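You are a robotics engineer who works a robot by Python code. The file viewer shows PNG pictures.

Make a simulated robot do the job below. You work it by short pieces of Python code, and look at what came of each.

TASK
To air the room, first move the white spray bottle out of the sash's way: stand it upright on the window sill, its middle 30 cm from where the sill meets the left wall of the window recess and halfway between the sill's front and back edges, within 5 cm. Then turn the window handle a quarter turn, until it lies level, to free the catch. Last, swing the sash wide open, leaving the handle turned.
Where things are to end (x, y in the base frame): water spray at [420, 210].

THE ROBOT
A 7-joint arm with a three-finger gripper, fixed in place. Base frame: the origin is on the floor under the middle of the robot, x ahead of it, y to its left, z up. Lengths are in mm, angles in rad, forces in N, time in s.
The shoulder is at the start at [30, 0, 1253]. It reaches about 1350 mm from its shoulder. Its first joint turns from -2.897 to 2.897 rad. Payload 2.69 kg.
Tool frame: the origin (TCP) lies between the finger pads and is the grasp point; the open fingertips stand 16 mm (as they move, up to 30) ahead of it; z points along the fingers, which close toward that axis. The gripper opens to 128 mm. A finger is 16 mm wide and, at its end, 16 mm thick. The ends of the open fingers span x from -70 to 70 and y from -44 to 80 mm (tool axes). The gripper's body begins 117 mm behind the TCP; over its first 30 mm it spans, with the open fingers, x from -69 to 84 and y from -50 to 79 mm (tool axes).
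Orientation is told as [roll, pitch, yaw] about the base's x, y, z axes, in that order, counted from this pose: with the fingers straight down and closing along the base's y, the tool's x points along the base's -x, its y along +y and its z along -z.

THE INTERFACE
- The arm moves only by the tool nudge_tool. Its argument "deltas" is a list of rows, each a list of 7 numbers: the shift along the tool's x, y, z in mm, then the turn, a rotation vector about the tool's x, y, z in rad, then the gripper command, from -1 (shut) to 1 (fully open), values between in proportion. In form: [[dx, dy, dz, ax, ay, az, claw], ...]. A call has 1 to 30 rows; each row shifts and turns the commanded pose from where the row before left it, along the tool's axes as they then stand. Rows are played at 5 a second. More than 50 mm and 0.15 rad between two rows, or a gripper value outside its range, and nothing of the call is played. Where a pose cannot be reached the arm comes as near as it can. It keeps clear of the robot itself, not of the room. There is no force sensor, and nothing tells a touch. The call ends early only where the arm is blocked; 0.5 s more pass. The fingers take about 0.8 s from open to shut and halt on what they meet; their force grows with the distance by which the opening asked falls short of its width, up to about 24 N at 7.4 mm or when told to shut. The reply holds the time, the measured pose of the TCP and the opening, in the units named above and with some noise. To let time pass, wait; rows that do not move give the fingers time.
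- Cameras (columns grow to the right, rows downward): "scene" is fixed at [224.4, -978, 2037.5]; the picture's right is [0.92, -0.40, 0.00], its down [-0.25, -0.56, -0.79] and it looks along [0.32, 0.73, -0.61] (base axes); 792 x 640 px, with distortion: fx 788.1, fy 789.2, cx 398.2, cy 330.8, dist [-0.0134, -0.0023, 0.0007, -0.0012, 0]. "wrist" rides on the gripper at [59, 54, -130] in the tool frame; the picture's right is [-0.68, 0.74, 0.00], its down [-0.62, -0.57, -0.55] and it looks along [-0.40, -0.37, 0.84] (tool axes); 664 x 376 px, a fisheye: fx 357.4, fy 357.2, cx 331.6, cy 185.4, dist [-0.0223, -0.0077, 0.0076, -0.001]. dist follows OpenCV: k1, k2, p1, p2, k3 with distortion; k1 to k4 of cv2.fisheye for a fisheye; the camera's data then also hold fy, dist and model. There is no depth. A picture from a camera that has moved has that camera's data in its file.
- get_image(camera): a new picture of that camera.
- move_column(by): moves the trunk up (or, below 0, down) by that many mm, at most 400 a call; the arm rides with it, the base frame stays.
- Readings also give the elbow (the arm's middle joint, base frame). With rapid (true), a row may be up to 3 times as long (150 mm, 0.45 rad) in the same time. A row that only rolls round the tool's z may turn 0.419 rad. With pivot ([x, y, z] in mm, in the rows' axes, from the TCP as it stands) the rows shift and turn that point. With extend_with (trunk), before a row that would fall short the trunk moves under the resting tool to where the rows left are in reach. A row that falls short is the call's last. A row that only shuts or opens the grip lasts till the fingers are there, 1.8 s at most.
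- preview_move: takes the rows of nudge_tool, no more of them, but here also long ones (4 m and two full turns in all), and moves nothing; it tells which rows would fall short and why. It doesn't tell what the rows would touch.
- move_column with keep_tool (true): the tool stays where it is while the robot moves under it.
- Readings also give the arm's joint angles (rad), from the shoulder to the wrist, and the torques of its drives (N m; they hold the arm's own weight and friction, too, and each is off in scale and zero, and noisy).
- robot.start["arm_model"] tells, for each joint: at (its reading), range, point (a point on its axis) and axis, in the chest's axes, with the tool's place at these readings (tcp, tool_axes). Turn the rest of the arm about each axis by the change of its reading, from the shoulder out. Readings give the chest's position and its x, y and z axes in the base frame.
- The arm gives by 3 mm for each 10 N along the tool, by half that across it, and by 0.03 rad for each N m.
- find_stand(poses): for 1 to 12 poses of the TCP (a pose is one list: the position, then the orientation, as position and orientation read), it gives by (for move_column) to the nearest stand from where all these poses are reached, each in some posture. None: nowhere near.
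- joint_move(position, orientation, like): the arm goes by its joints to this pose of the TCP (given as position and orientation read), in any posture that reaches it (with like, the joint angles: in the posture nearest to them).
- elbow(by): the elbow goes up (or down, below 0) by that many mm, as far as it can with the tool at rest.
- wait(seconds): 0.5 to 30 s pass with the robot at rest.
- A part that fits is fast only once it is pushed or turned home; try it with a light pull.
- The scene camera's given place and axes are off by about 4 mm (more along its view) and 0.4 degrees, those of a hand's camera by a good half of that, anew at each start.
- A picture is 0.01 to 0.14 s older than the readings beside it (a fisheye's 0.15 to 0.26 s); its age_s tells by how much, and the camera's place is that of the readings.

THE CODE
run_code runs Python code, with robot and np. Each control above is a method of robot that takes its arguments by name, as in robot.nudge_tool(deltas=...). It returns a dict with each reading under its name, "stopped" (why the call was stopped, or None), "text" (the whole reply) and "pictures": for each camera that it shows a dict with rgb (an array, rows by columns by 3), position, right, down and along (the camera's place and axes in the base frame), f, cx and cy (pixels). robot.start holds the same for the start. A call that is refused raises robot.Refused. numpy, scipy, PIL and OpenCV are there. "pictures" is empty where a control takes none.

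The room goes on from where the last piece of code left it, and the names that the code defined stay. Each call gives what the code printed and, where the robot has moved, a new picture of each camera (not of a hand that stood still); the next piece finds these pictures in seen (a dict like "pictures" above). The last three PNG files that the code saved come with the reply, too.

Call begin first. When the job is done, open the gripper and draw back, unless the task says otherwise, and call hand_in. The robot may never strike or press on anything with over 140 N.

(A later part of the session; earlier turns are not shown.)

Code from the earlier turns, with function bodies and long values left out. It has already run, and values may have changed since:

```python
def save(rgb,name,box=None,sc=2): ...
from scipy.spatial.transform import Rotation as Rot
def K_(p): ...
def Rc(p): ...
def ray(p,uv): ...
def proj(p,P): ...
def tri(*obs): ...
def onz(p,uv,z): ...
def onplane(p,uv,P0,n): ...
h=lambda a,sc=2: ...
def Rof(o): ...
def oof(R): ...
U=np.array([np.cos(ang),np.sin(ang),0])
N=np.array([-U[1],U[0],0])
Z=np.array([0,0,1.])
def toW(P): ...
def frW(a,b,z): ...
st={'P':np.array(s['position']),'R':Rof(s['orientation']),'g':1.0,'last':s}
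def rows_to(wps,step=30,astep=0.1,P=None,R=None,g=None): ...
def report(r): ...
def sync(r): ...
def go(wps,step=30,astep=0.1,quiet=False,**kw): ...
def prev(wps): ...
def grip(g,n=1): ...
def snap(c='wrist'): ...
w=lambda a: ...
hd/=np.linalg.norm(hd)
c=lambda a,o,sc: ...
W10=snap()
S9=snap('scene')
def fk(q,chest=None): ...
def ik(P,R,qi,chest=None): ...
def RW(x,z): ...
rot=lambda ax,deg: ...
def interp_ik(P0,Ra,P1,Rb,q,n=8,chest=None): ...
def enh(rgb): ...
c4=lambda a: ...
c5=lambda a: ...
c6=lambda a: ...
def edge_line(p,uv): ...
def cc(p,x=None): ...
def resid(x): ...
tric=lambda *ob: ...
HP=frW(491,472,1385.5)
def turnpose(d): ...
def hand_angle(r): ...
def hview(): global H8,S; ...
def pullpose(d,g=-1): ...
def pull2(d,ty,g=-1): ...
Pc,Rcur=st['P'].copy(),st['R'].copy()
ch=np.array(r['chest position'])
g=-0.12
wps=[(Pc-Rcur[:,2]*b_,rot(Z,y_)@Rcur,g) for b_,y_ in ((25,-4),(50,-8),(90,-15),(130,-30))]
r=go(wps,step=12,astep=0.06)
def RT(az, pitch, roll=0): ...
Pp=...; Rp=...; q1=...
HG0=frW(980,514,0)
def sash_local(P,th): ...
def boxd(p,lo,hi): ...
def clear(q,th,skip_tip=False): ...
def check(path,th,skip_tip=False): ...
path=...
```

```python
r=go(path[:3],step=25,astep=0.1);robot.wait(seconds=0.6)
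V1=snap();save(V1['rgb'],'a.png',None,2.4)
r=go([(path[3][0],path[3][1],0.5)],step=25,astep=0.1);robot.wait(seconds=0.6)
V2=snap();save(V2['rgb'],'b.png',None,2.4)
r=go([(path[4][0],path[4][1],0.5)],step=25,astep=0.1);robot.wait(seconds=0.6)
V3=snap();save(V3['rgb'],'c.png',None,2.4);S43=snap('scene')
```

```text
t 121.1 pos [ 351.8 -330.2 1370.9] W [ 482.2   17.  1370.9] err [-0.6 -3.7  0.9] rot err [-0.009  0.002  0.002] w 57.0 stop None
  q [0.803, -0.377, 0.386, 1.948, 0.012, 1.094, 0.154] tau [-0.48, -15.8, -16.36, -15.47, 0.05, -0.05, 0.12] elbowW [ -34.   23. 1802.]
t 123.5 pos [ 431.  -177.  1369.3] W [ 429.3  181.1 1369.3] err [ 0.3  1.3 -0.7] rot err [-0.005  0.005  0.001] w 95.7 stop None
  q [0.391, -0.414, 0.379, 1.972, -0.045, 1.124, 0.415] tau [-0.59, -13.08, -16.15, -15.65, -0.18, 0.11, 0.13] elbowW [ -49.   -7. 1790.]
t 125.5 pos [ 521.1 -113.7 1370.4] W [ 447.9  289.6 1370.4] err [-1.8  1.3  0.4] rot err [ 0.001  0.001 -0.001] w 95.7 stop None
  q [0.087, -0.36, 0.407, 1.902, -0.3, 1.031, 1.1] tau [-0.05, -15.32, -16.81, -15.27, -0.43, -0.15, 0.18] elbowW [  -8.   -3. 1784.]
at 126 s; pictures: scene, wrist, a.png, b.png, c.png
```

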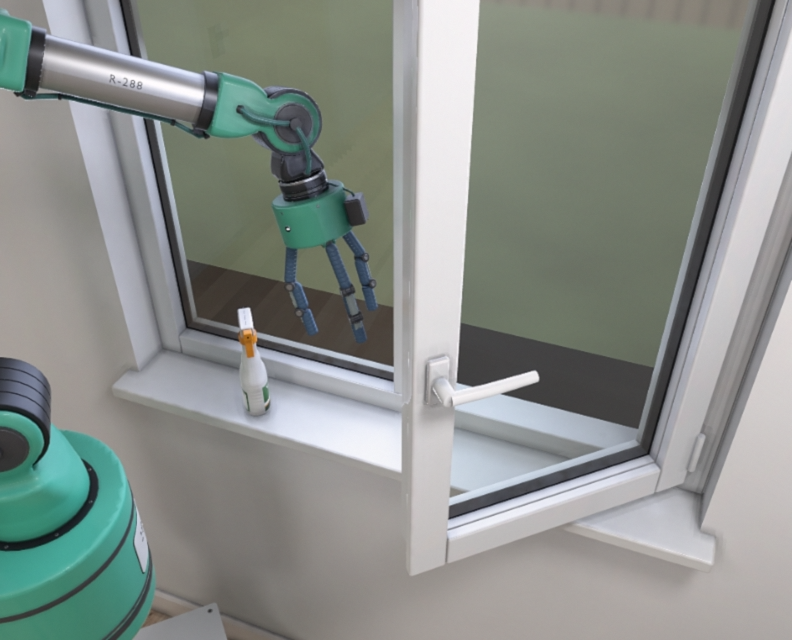

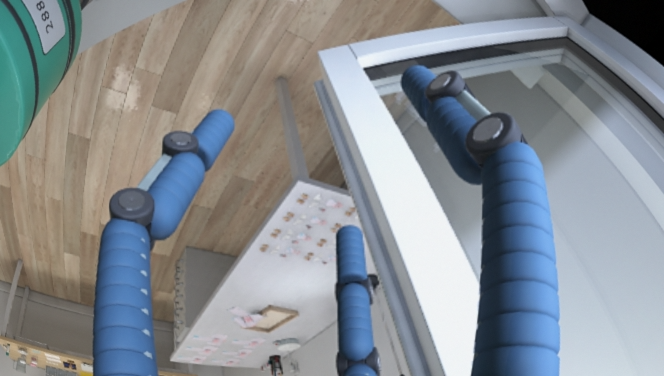

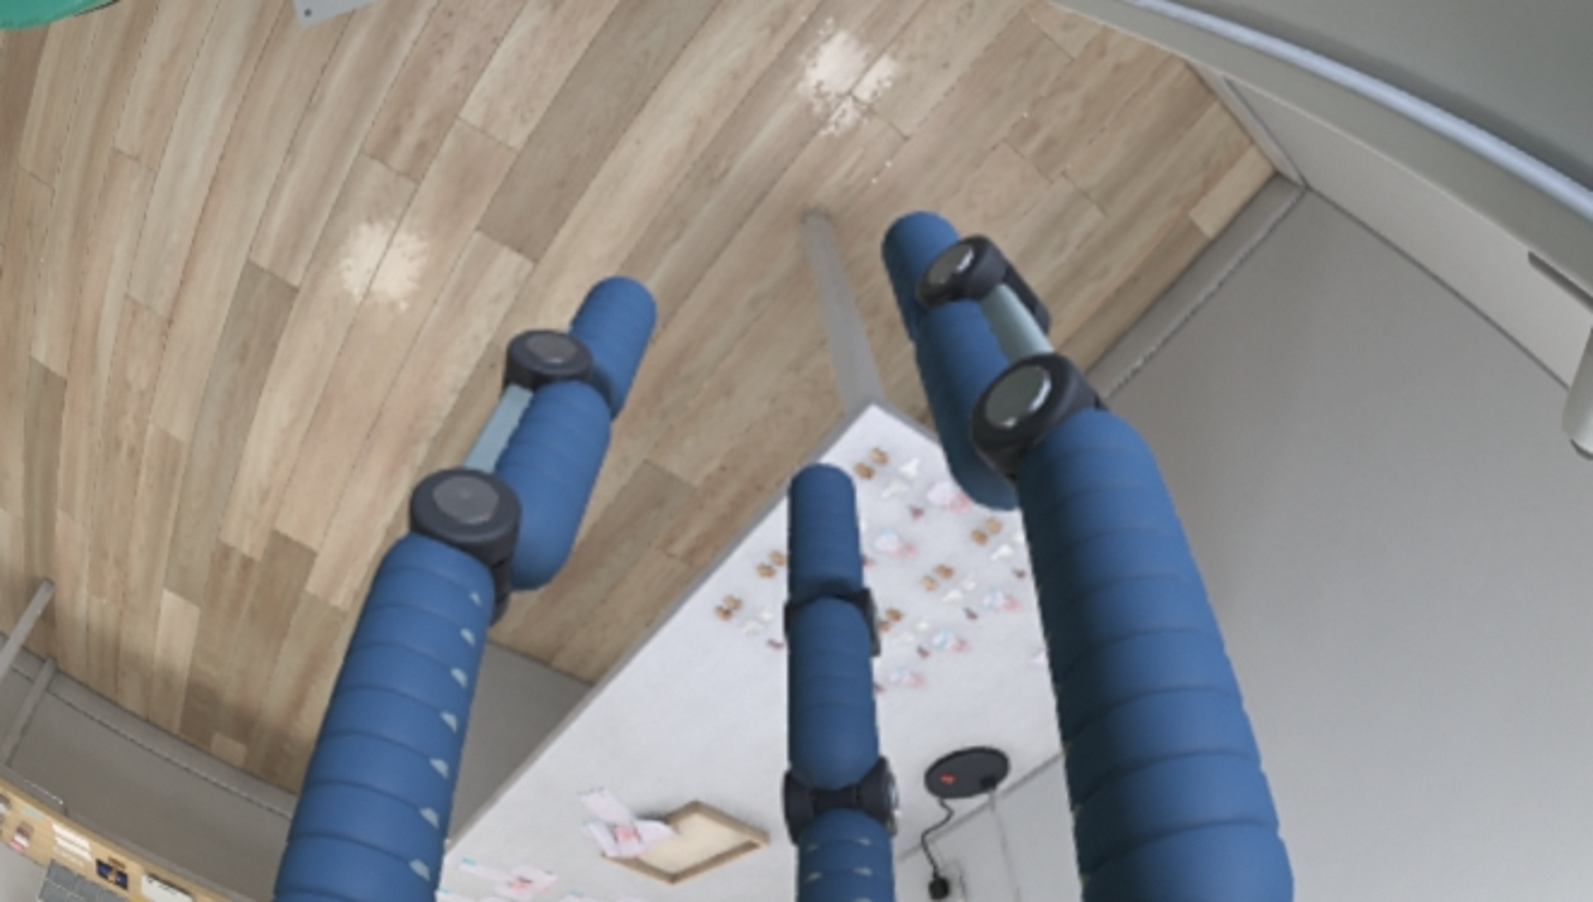

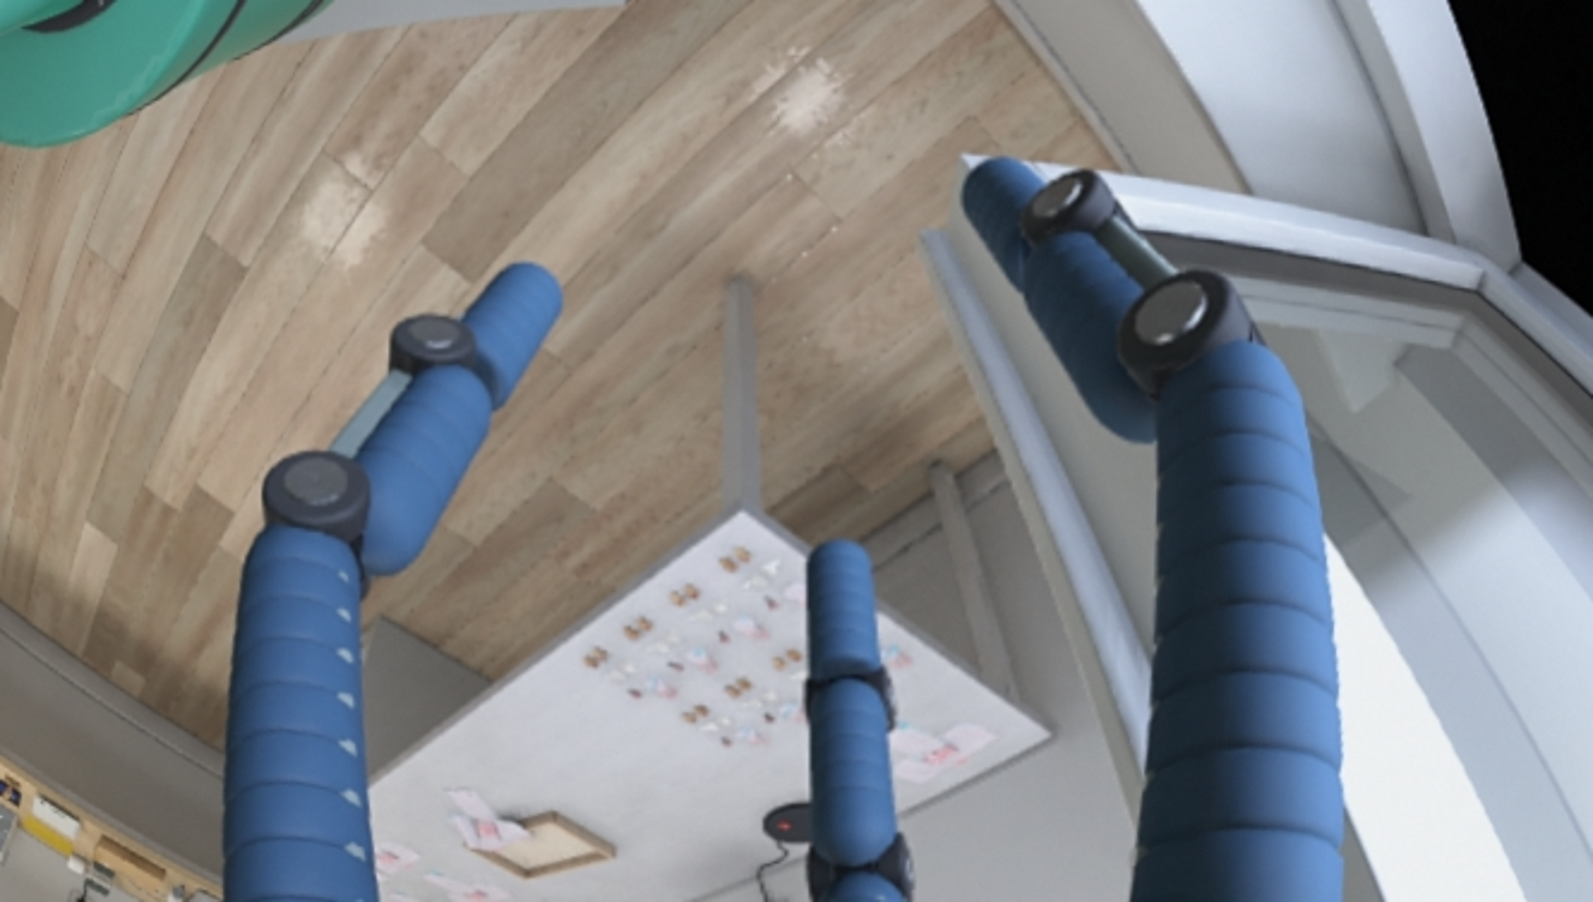

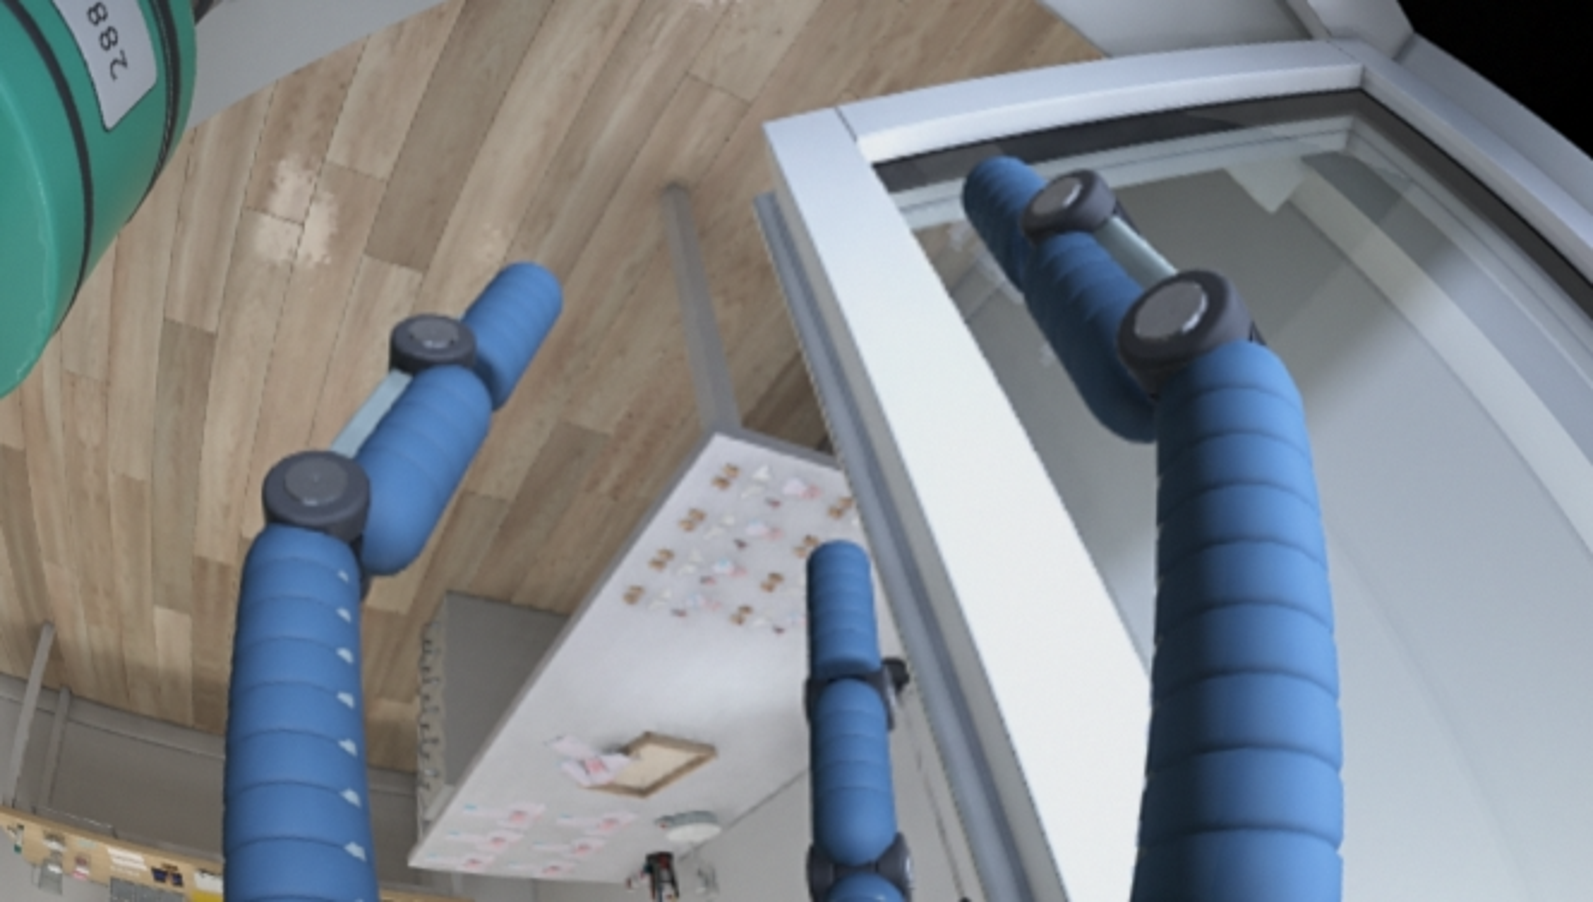

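```python
for n,ob in [('outer corner',[(V2,w((961,154))),(V3,w((763,123)))]),('lip corner',[(V2,w((920,232))),(V3,w((754,198))),(S43,(409,574))]),('outer rail end',[(V2,w((1484,268))),(V3,w((1363,66)))])]:
    X,e=tric(*ob);print(n,toW(X).round(1),sash_local(X,43).round(1),e)
for n,p,uv,z in [('inner corner',S43,(411,575),990),('stile joint',S43,(446,563),990),('stile joint R',S43,(656,492),990),('lever tip',S43,(537,376),1385.5),('lever root',S43,(451,399),1385.5),('outer corner',V3,w((763,123)),1005),('outer joint',V3,w((837,106)),1005)]:
    X=onz(cc(p),uv,z);print(n,toW(X).round(1),sash_local(X,43).round(1))
```

```text
outer corner [ 559.2  228.1 1009.6] [ 477.3  591.8 1009.6] [1.2, 1.2]
lip corner [595.2 171.3 982.2] [464.8 525.8 982.2] [2.3, 2.0, 1.2]
outer rail end [ 862.7  520.  1063.4] [ 898.3  598.5 1063.4] [1.9, 1.9]
inner corner [600.2 164.3 990. ] [463.7 517.3 990. ]
stile joint [643.8 205.1 990. ] [523.4 517.4 990. ]
stile joint R [934.9 474.5 990. ] [920.1 515.8 990. ]
lever tip [ 739.3  233.6 1385.5] [ 612.7  473.1 1385.5]
lever root [ 651.7  153.4 1385.5] [ 494.   474.2 1385.5]
outer corner [ 562.4  226.5 1005. ] [ 478.6  588.5 1005. ]
outer joint [ 596.4  258.4 1005. ] [ 525.1  588.7 1005. ]
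at 126 s; pictures: none, as the robot has not moved
```

```python
tips=np.array([[0,9.5,22],[8.2,-4.7,22],[-8.2,-4.7,22]])
def pushpose(th,gap=0):
    az=np.interp(th,[40,95],[-22,0]);R=RT(az,42,-90)
    C=HG0+rot(Z,th)@(frW(502,590+gap,1370)-HG0);n=rot(Z,th)@(-N)
    t=(R@tips.T).T;sup=(t@n).max()+8;ctr=t.mean(0);lat=ctr-n*(ctr@n)
    return (C-n*sup-lat,R,-1)
ths=[42.6,42.6,50,60,70,80,90,95]
path=[pushpose(42.6,28)]+[pushpose(t) for t in ths[1:]]
check(path,ths,True);prev(path)
grip(-1)
r=go(path[:1],step=15,astep=0.07);r=robot.wait(seconds=0.6);report(r)
V4=snap();save(V4['rgb'],'a.png',None,2)
```

```text
[ 532.  284. 1385.] [-0.03 -0.37  0.55  1.88 -0.98  0.97  1.72] 0.0 elb [  16.   15. 1772.] wr [ 338.  358. 1572.] (93, 'body')
[ 551.  263. 1385.] [ 0.03 -0.37  0.55  1.89 -0.99  0.93  1.69] 0.0 elb [  15.   15. 1772.] wr [ 357.  338. 1572.] (65, 'body')
[ 588.  211. 1385.] [ 0.18 -0.4   0.54  1.92 -1.    0.78  1.56] 0.0 elb [   3.    8. 1772.] wr [ 390.  276. 1572.] (69, 'body')
[ 647.  149. 1385.] [ 0.39 -0.36  0.51  1.91 -0.97  0.57  1.35] 0.0 elb [  13.   17. 1775.] wr [ 445.  200. 1572.] (72, 'body')
[ 716.   98. 1385.] [ 0.56 -0.24  0.45  1.87 -0.85  0.4   1.09] 0.0 elb [  56.   29. 1779.] wr [ 511.  135. 1572.] (75, 'body')
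[ 792.   61. 1385.] [ 0.68 -0.06  0.34  1.8  -0.59  0.28  0.72] 0.0 elb [ 121.   32. 1780.] wr [ 585.   82. 1572.] (76, 'body')
[ 874.   37. 1385.] [ 0.75  0.13  0.23  1.69 -0.2   0.26  0.24] 0.0 elb [ 195.   27. 1767.] wr [ 666.   44. 1572.] (76, 'body')
[ 917.   30. 1385.] [ 0.78  0.21  0.21  1.61 -0.04  0.28  0.04] 0.0 elb [ 232.   24. 1755.] wr [ 709.   30. 1572.] (75, 'body')
every row is in reach
t 127.3 pos [ 520.3 -114.5 1371.7] W [ 447.9  288.5 1371.7] err [-2.6  0.5  1.7] rot err [0.004 0.002 0.002] w 2.4 stop None
  q [0.089, -0.361, 0.407, 1.904, -0.297, 1.028, 1.093] tau [0.01, -15.51, -16.87, -15.6, -0.23, -0.08, 0.1] elbowW [ -12.   -3. 1785.]
t 129.4 pos [ 574.  -176.2 1385.3] W [ 529.5  283.1 1385.3] err [-2.5  1.5  0.6] rot err [-0.002 -0.002  0.007] w 2.4 stop None
  q [-0.028, -0.374, 0.539, 1.899, -0.988, 0.965, 1.726] tau [-0.78, -17.0, -17.85, -15.34, -1.04, 0.38, 0.17] elbowW [  14.   12. 1774.]
t 130.0 pos [ 574.1 -176.1 1385. ] W [ 529.5  283.3 1385. ] err [-2.4  1.6  0.3] rot err [ 0.002 -0.002  0.008] w 2.4 stop None
  q [-0.028, -0.374, 0.539, 1.899, -0.986, 0.965, 1.724] tau [-0.11, -18.55, -18.06, -15.55, -0.92, 0.32, 0.09] elbowW [  14.   12. 1774.]
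at 130 s; pictures: scene, wrist, a.png
```

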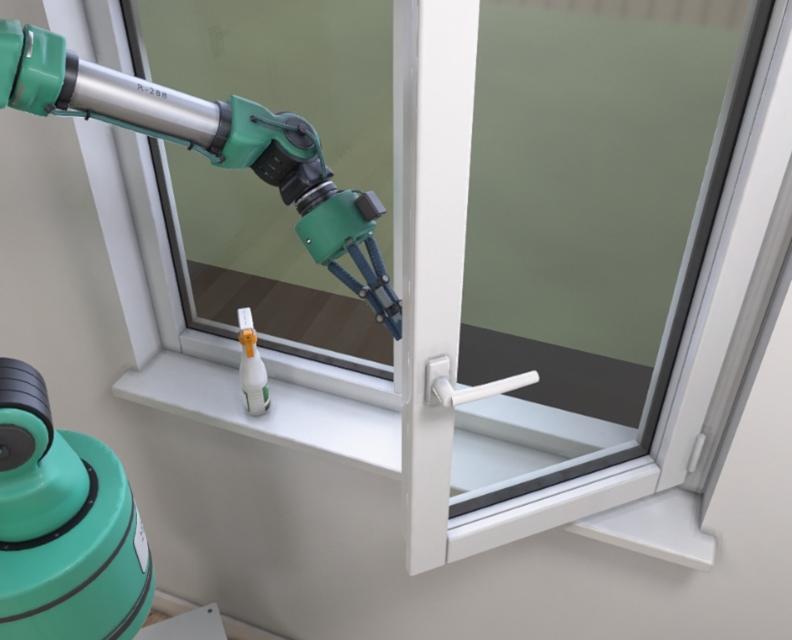

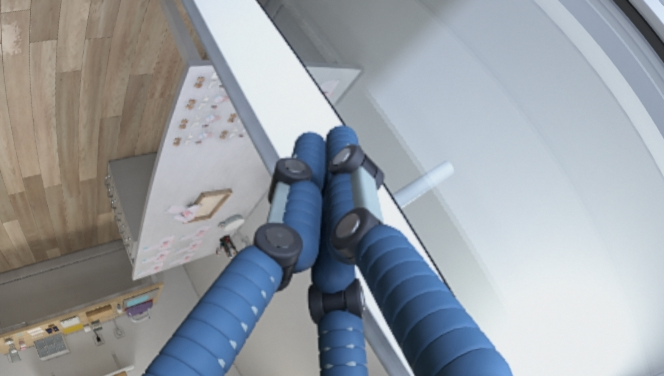

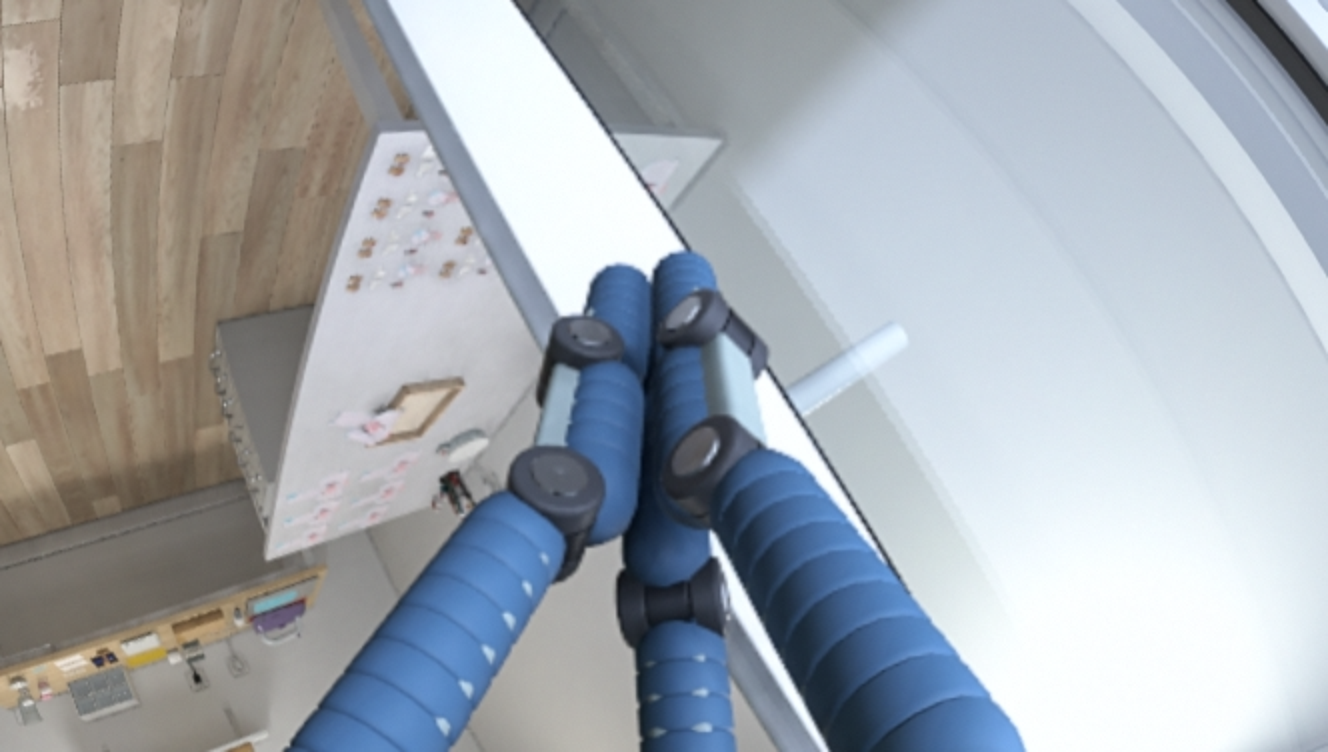

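```python
r=go([pushpose(42.6),pushpose(44)],step=4)
t0=44
for d in (50,58,66):
    r=go([pushpose(x) for x in np.linspace(t0,d,int(np.ceil((d-t0)/0.8))+1)[1:]],step=12);t0=d
    if r['stopped'] or np.linalg.norm(np.array(r['position'])-st['P'])>8: break
r=robot.wait(seconds=0.8);report(r)
```

```text
t 132.5 pos [ 571.4 -217.5 1386.1] W [ 557.   252.2 1386.1] err [-1.1 -0.2  1.4] rot err [ 0.002 -0.002 -0.002] w 2.4 stop None
  q [0.063, -0.379, 0.539, 1.902, -0.997, 0.897, 1.67] tau [-0.03, -18.71, -17.85, -15.09, -1.01, 0.39, 0.16] elbowW [  12.   11. 1771.]
t 134.5 pos [ 562.8 -268.9 1385.8] W [ 587.4  209.9 1385.8] err [-1.1 -0.8  1.1] rot err [-0.004  0.     0.003] w 2.4 stop None
  q [0.188, -0.396, 0.536, 1.923, -1.004, 0.775, 1.557] tau [-0.62, -18.54, -18.62, -15.61, -0.75, 0.12, 0.13] elbowW [   0.    8. 1777.]
t 136.9 pos [ 560.4 -336.8 1386.9] W [ 633.9  160.3 1386.9] err [-0.5 -0.2  2.2] rot err [ 0.001  0.003 -0.004] w 2.4 stop None
  q [0.353, -0.372, 0.522, 1.913, -0.976, 0.614, 1.391] tau [0.11, -18.91, -18.05, -16.09, -0.72, -0.13, 0.13] elbowW [   6.   13. 1776.]
t 139.3 pos [ 565.7 -405.9 1385.4] W [ 686.6  115.4 1385.4] err [-1.6 -1.1  0.7] rot err [0.004 0.003 0.   ] w 2.4 stop None
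  q [0.501, -0.302, 0.492, 1.881, -0.906, 0.463, 1.196] tau [-0.87, -22.42, -18.87, -16.37, -0.44, -0.33, 0.1] elbowW [  35.   24. 1777.]
t 140.1 pos [ 565.8 -405.5 1385.5] W [ 686.4  115.7 1385.5] err [-1.5 -0.7  0.8] rot err [ 0.001  0.001 -0.005] w 2.4 stop None
  q [0.499, -0.302, 0.492, 1.881, -0.908, 0.463, 1.199] tau [0.17, -22.04, -18.78, -15.59, -0.45, -0.33, 0.11] elbowW [  35.   24. 1777.]
at 140 s; pictures: scene, wrist
```

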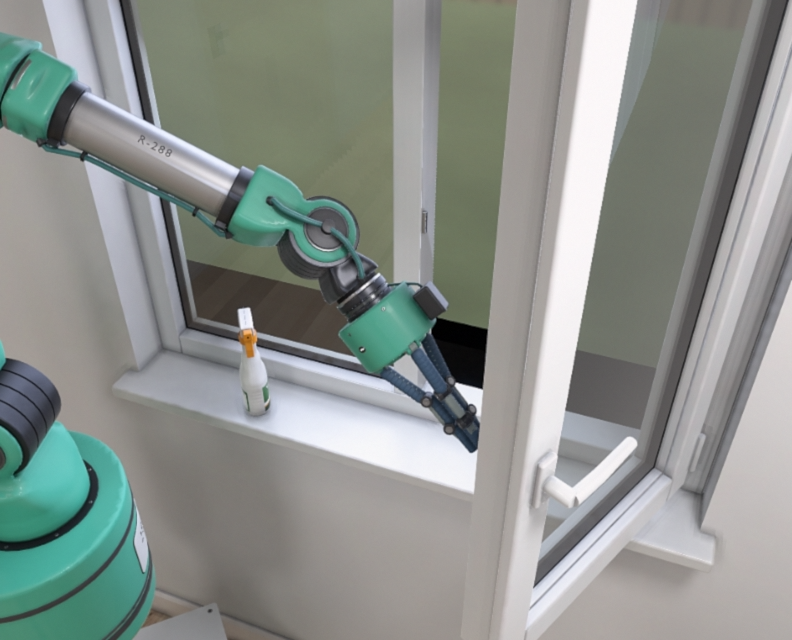

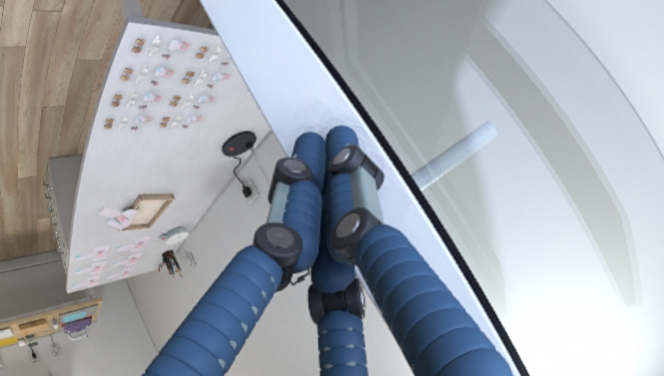

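```python
def lag(r,th): return float((np.array(r['position'])-st['P'])@(rot(Z,th)@N))
for d in (72,77,80,82,84,85.5,87,88,89):
    r=go([pushpose(x) for x in np.linspace(t0,d,int(np.ceil((d-t0)/(0.7 if d<80 else 0.45)))+1)[1:]],step=12);t0=d
    print('  th',d,'lag',round(lag(r,d),1))
    if r['stopped'] or lag(r,d)>4: break
r=robot.wait(seconds=0.8);report(r)
S=snap('scene');save(S['rgb'],'a.png',(450,300,792,640),3)
```

```text
t 142.5 pos [ 577.2 -456.1 1385.4] W [ 730.4   88.2 1385.4] err [-1.2 -1.1  0.7] rot err [0.003 0.001 0.006] w 2.4 stop None
  q [0.593, -0.218, 0.445, 1.85, -0.801, 0.365, 1.009] tau [-0.21, -26.3, -19.53, -15.9, -0.37, -0.67, 0.14] elbowW [  66.   30. 1778.]
  th 72 lag -0.5
t 144.6 pos [ 591.5 -496.2 1385. ] W [ 768.9   70.1 1385. ] err [-0.1 -0.5  0.3] rot err [ 0.002 -0.003  0.004] w 2.4 stop None
  q [0.653, -0.131, 0.391, 1.817, -0.679, 0.305, 0.834] tau [-0.76, -30.07, -20.12, -16.6, -0.16, -0.86, 0.1] elbowW [ 101.   31. 1780.]
  th 77 lag -0.4
t 146.3 pos [ 601.7 -519.8 1385.3] W [ 792.8   60.7 1385.3] err [ 0.5 -0.3  0.6] rot err [ 0.002 -0.004  0.   ] w 2.4 stop None
  q [0.682, -0.072, 0.353, 1.794, -0.586, 0.284, 0.714] tau [1.54, -32.34, -20.42, -16.14, 0.03, -0.83, -0.06] elbowW [ 121.   34. 1780.]
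  th 80 lag -0.5
t 147.5 pos [ 601.2 -520.5 1385.7] W [ 793.    59.8 1385.7] err [-7.1 14.6  1. ] rot err [0.01  0.005 0.006] w 2.4 stop None
  q [0.696, -0.044, 0.316, 1.805, -0.48, 0.278, 0.586] tau [13.34, -25.73, -24.97, -30.6, -2.01, -5.75, 0.25] elbowW [ 126.   31. 1781.]
  th 82 lag 16.0
t 148.3 pos [ 601.3 -520.5 1385.7] W [ 793.    59.9 1385.7] err [-7.  14.6  1. ] rot err [0.009 0.006 0.005] w 2.4 stop None
  q [0.695, -0.045, 0.318, 1.803, -0.483, 0.279, 0.59] tau [12.9, -26.42, -25.53, -30.41, -1.98, -5.9, 0.13] elbowW [ 126.   31. 1781.]
at 148 s; pictures: scene, wrist, a.png
```

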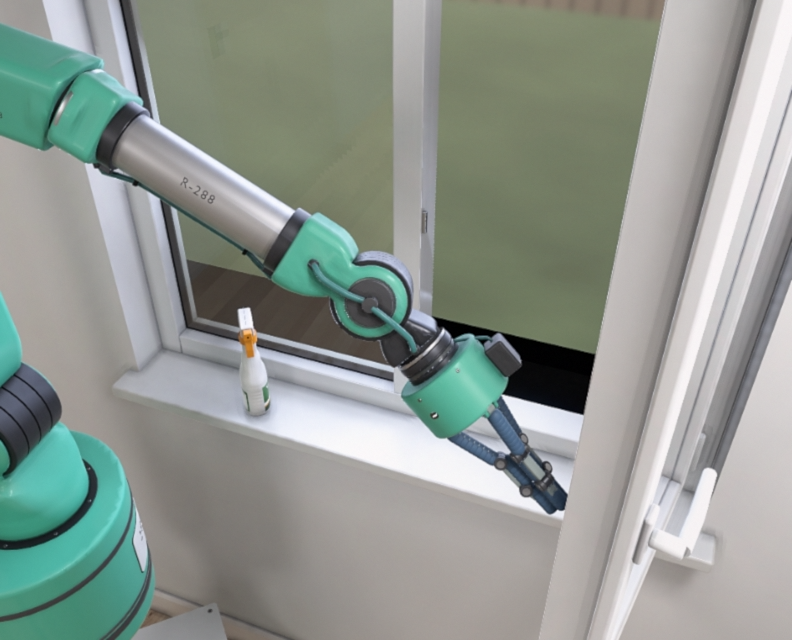

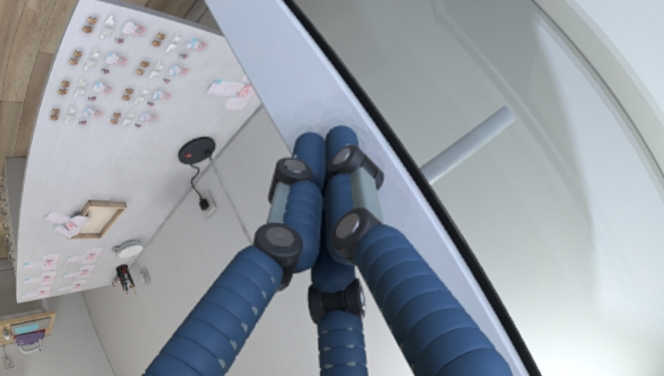

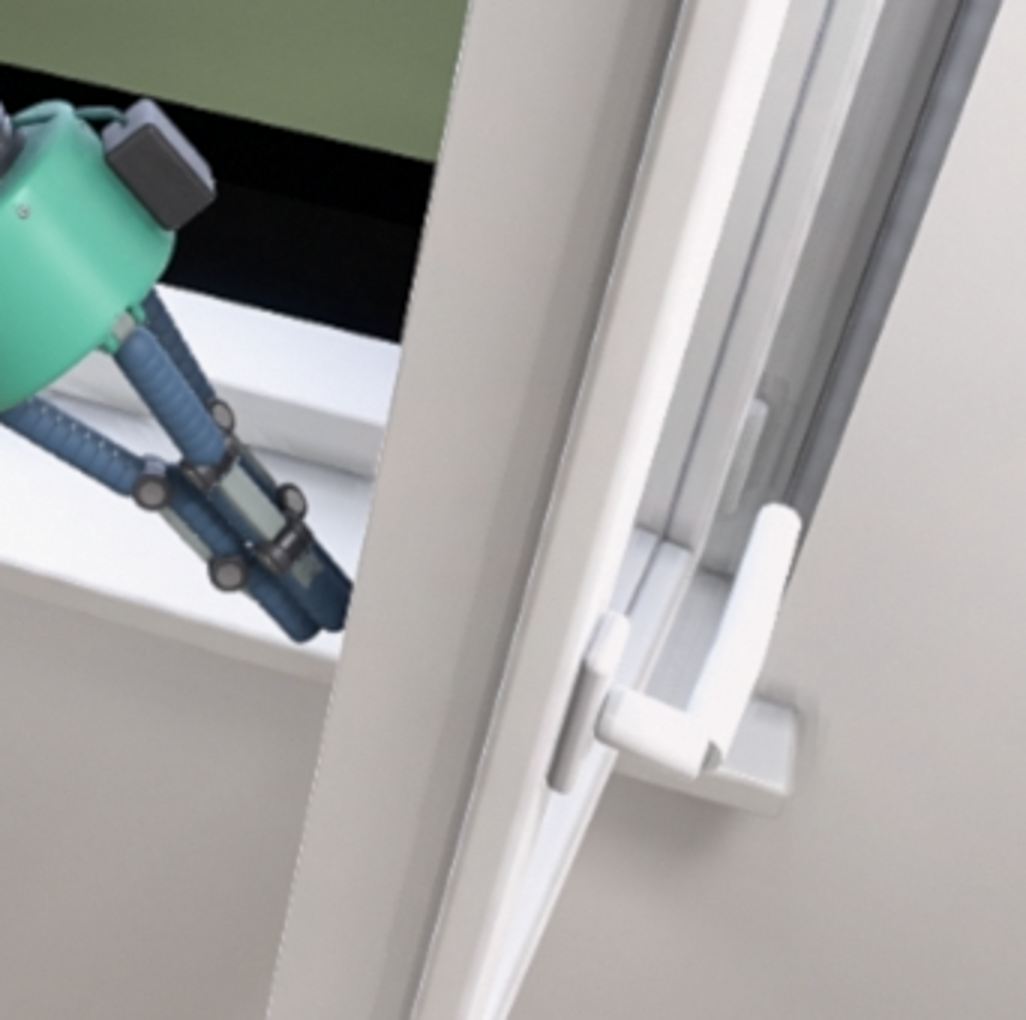

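```python
dtau=np.array(r['joint torques'])-np.array([1.54,-33.5,-20.6,-16.2,0.03,-0.83,-0.06])
p,R,ps,ax=fk(np.array(r['joint angles']));tip=p+R[:,2]*28
J=np.array([np.cross(ax[i],(tip-ps[i])/1000) for i in range(7)]);F=np.linalg.lstsq(J,dtau,rcond=None)[0];print('push force est',toW(F),np.linalg.norm(F))
r=go([pushpose(80),pushpose(80,15)],step=5)
r=go([pushpose(80,110)],step=20)
r=robot.wait(seconds=2);report(r)
Sa=snap('scene')
r=go([(frW(560,130,1400),RT(-5,65,-90),1)],step=25)
r=robot.wait(seconds=5);report(r)
Sb=snap('scene');Vb=snap()
save(np.hstack([Sa['rgb'][400:640,520:792],Sb['rgb'][400:640,520:792]]),'a.png',None,3)
save(Vb['rgb'],'b.png',None,2.4)
```

```text
push force est [ 40.941 -12.509  -2.773] 42.89900242845841
t 150.4 pos [ 592.5 -507.5 1386.5] W [ 777.6   62.8 1386.5] err [-0.2 -0.3  1.8] rot err [-0.001  0.003  0.003] w 2.4 stop None
  q [0.675, -0.105, 0.367, 1.817, -0.607, 0.286, 0.731] tau [-0.12, -30.89, -19.77, -16.09, -0.23, -0.95, 0.18] elbowW [ 107.   30. 1784.]
t 151.9 pos [ 537.7 -430.2 1384.7] W [ 684.1   78.4 1384.7] err [-0.8 -1.  -0. ] rot err [-0.002  0.001  0.004] w 2.4 stop None
  q [0.62, -0.302, 0.429, 1.962, -0.73, 0.304, 0.888] tau [0.46, -22.39, -18.22, -16.01, -0.52, -0.77, 0.29] elbowW [  18.   22. 1787.]
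t 153.9 pos [ 538.2 -430.1 1384.9] W [ 684.4   78.8 1384.9] err [-0.3 -0.9  0.2] rot err [-0.003  0.002  0.002] w 2.4 stop None
  q [0.618, -0.3, 0.429, 1.96, -0.73, 0.307, 0.888] tau [-0.58, -21.15, -18.02, -16.37, -0.26, -0.76, 0.12] elbowW [  18.   22. 1787.]
t 155.9 pos [ 486.4 -307.7 1401.3] W [ 561.1  128.3 1401.3] err [-0.4 -1.9  1.3] rot err [-0.001 -0.001  0.004] w 127.9 stop None
  q [0.518, -0.297, 0.232, 2.004, -0.206, 0.801, 0.469] tau [-0.59, -15.71, -15.69, -16.37, -0.24, -0.46, 0.11] elbowW [ -28.    8. 1800.]
t 160.9 pos [ 486.4 -307.9 1401.3] W [ 561.2  128.2 1401.3] err [-0.4 -2.1  1.3] rot err [-0.001 -0.001  0.004] w 127.9 stop None
  q [0.518, -0.297, 0.232, 2.004, -0.206, 0.801, 0.469] tau [-0.46, -16.96, -15.69, -16.33, -0.25, -0.55, 0.09] elbowW [ -28.    8. 1800.]
at 161 s; pictures: scene, wrist, a.png, b.png
```

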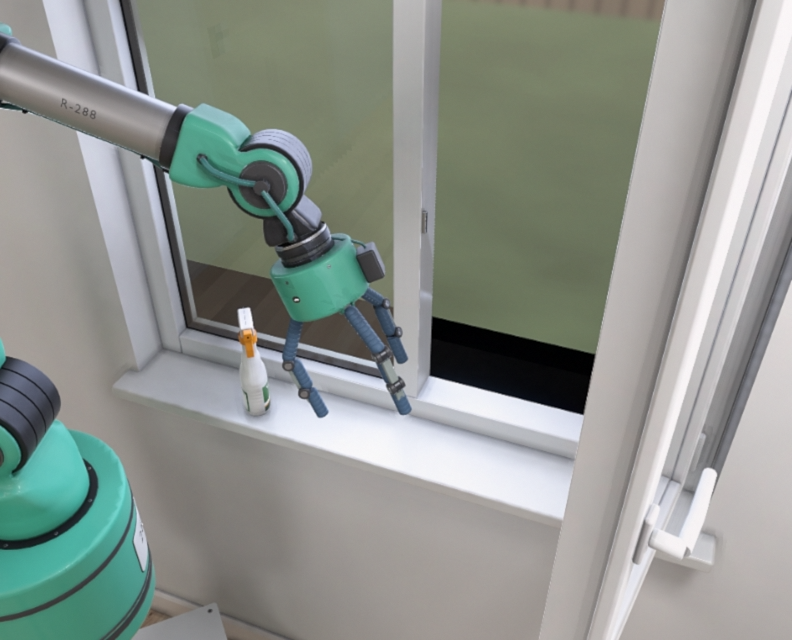

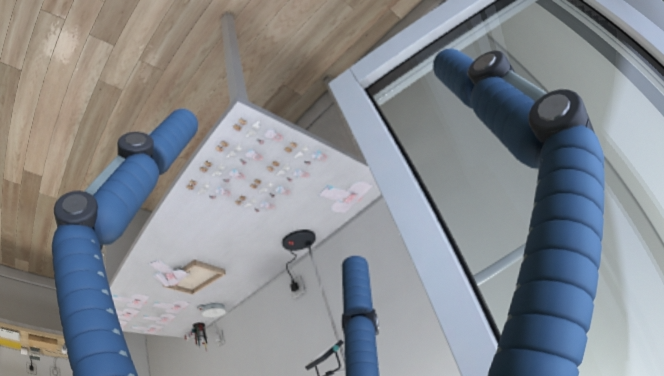

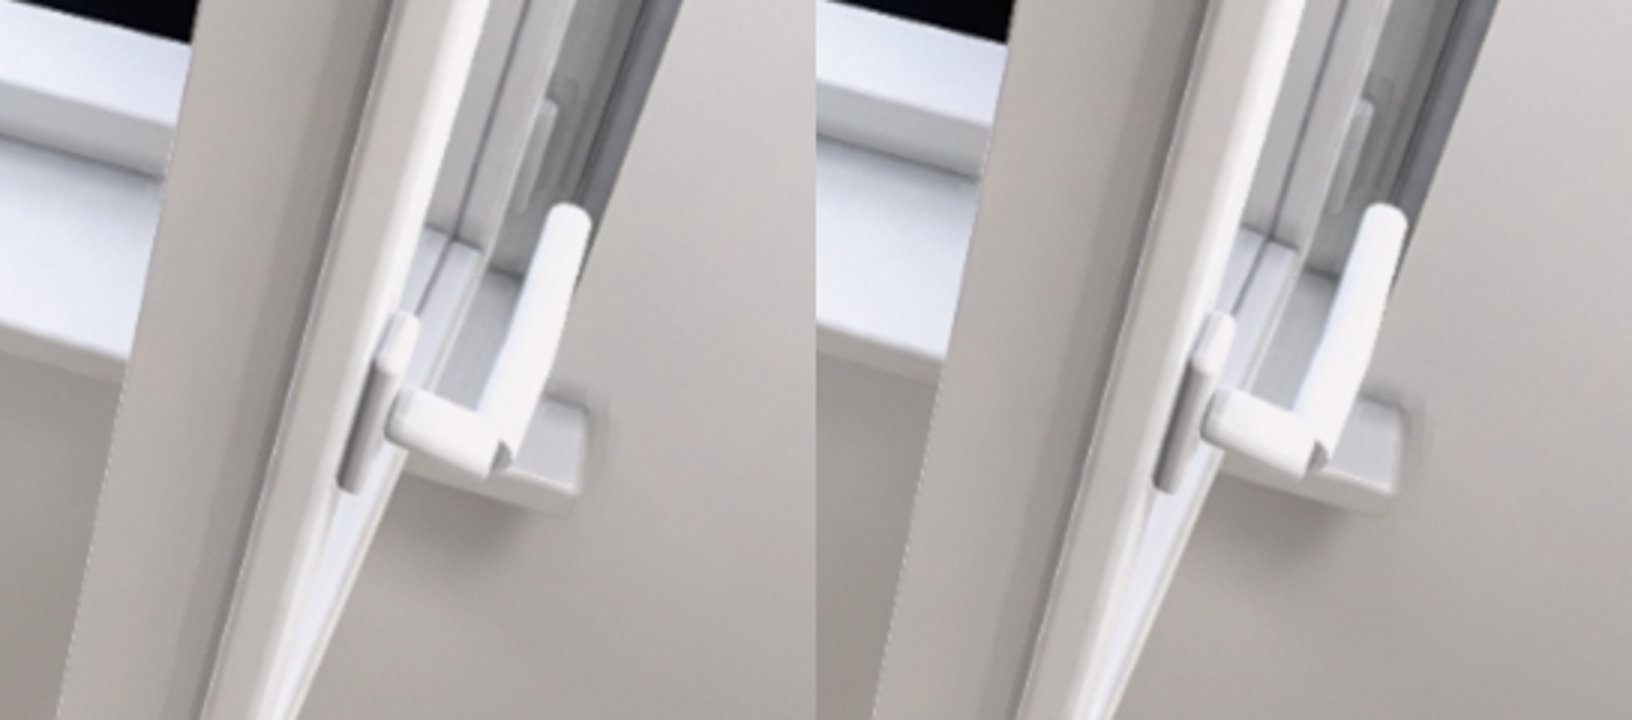

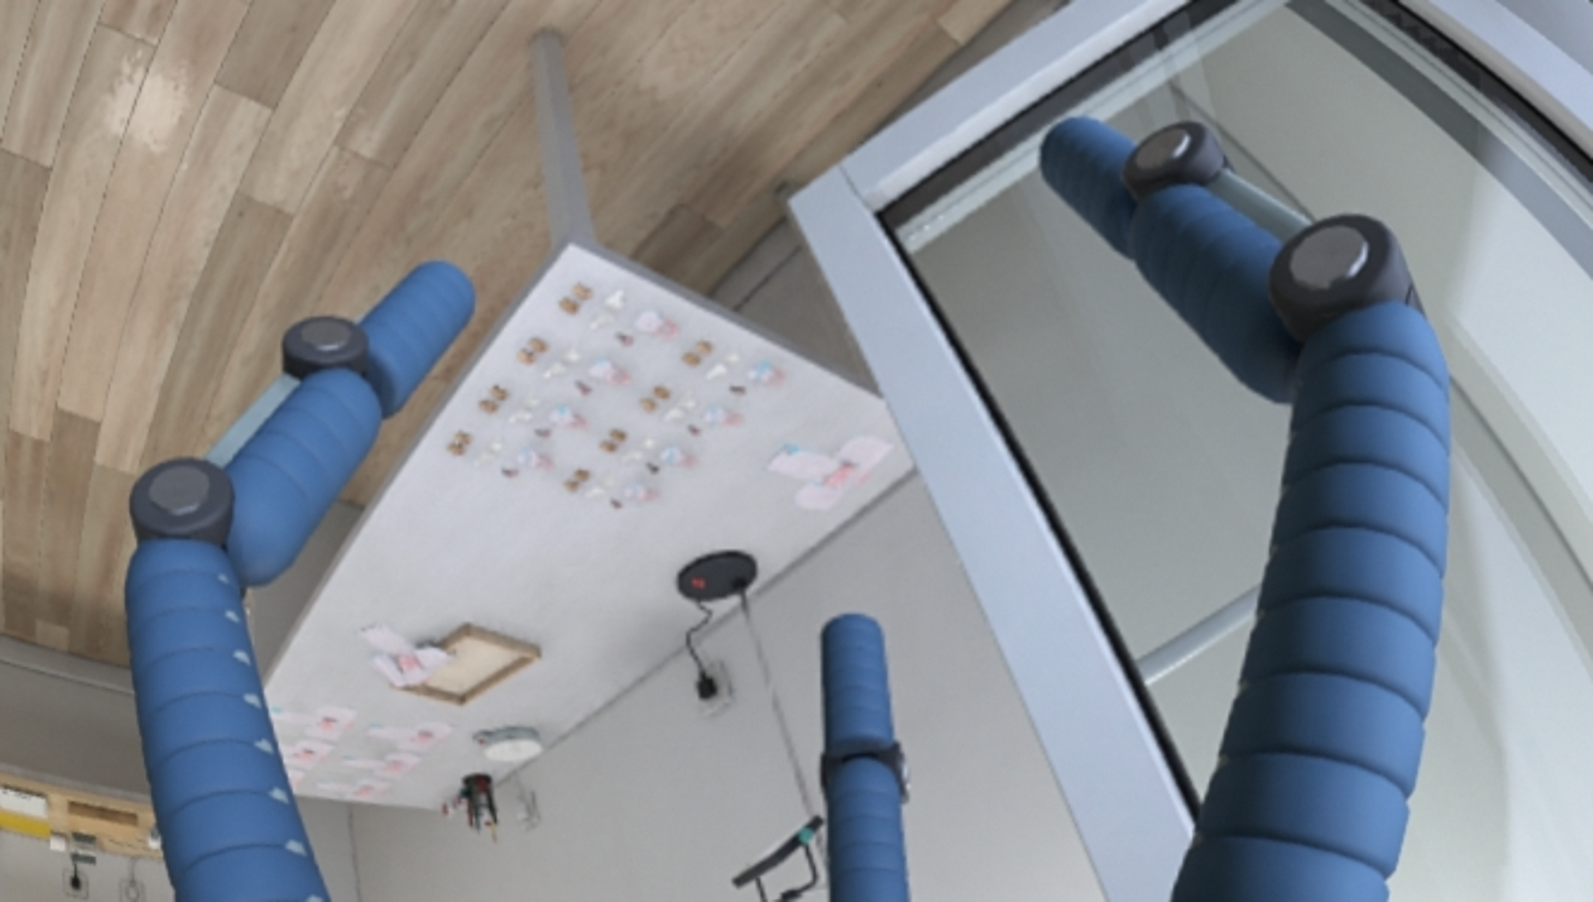

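```python
X=toW(onz(cc(Vb),w((789,202)),1005));v=X[:2]-[980,514];v0=np.array([478.6-980,588.5-514])
print('sash angle',np.degrees(np.arctan2(v0[0]*v[1]-v0[1]*v[0],v0@v)))
n=rot(Z,80)@N;P0=HG0+rot(Z,80)@(HP-HG0)
for nme,uv in (('root',c((500,452),(520,400),3)),('tip',c((570,218),(520,400),3))):
    print(nme,sash_local(onz(cc(Sb),uv,1385.5),80))
for nme,uv in (('a',w((1146,668))),('b',w((1255,600)))): print('lever z',onplane(cc(Vb),uv,P0,n)[2])
f=onz(cc(W10),w((706,142)),1171);rr=onz(cc(W10),w((873,303)),1166);m=(f+rr)/2+hd*(-9);print('bottle',m,toW(m),'dist to given',np.hypot(m[0]-420,m[1]-210))
X,e=tric((W10,w((706,142))),(Sb,c((397,335),(180,270),6)));print(X,e)
save(np.hstack([S9['rgb'][290:430,210:290],Sb['rgb'][290:430,210:290]]),'a.png',None,6)
```

```text
sash angle 80.15883634015931
root [ 494.424  468.313 1385.5  ]
tip [ 611.652  474.582 1385.5  ]
lever z 1385.3908590429114
lever z 1384.4357872407443
bottle [ 438.164  211.697 1168.5  ] [ 158.531  460.077 1168.5  ] dist to given 18.242618729317485
[ 429.054  169.552 1177.099] [0.6, 0.6]
at 161 s; pictures: a.png
```

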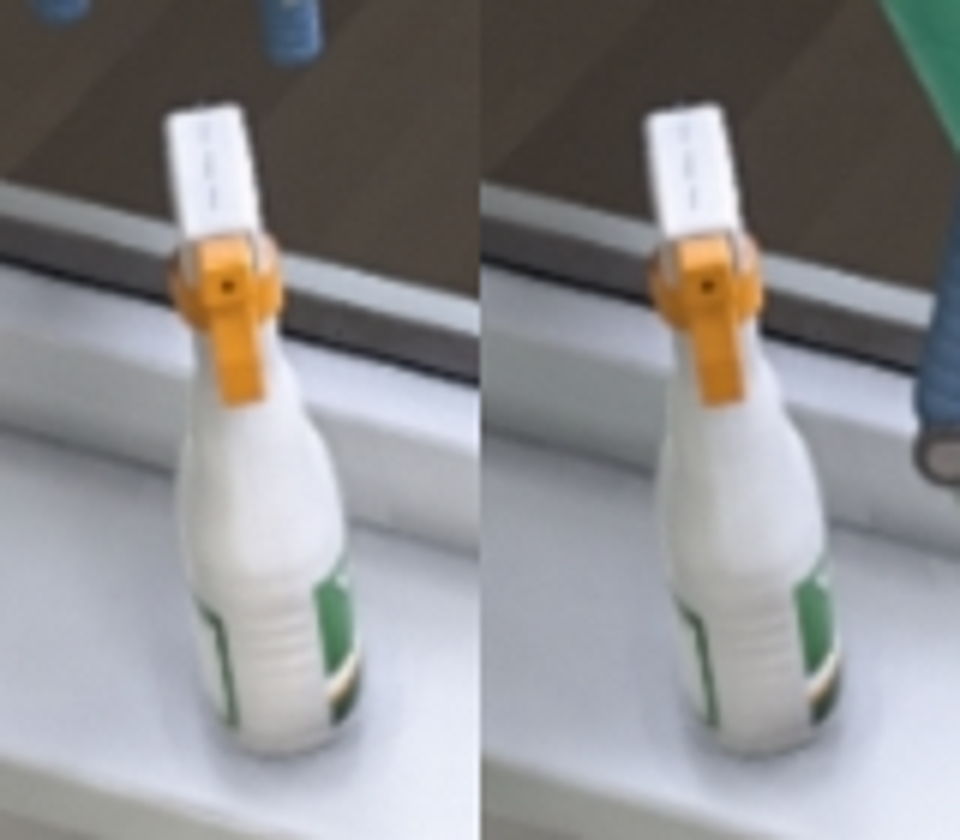

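Request:
hand_in()

```text
Handed in.
```

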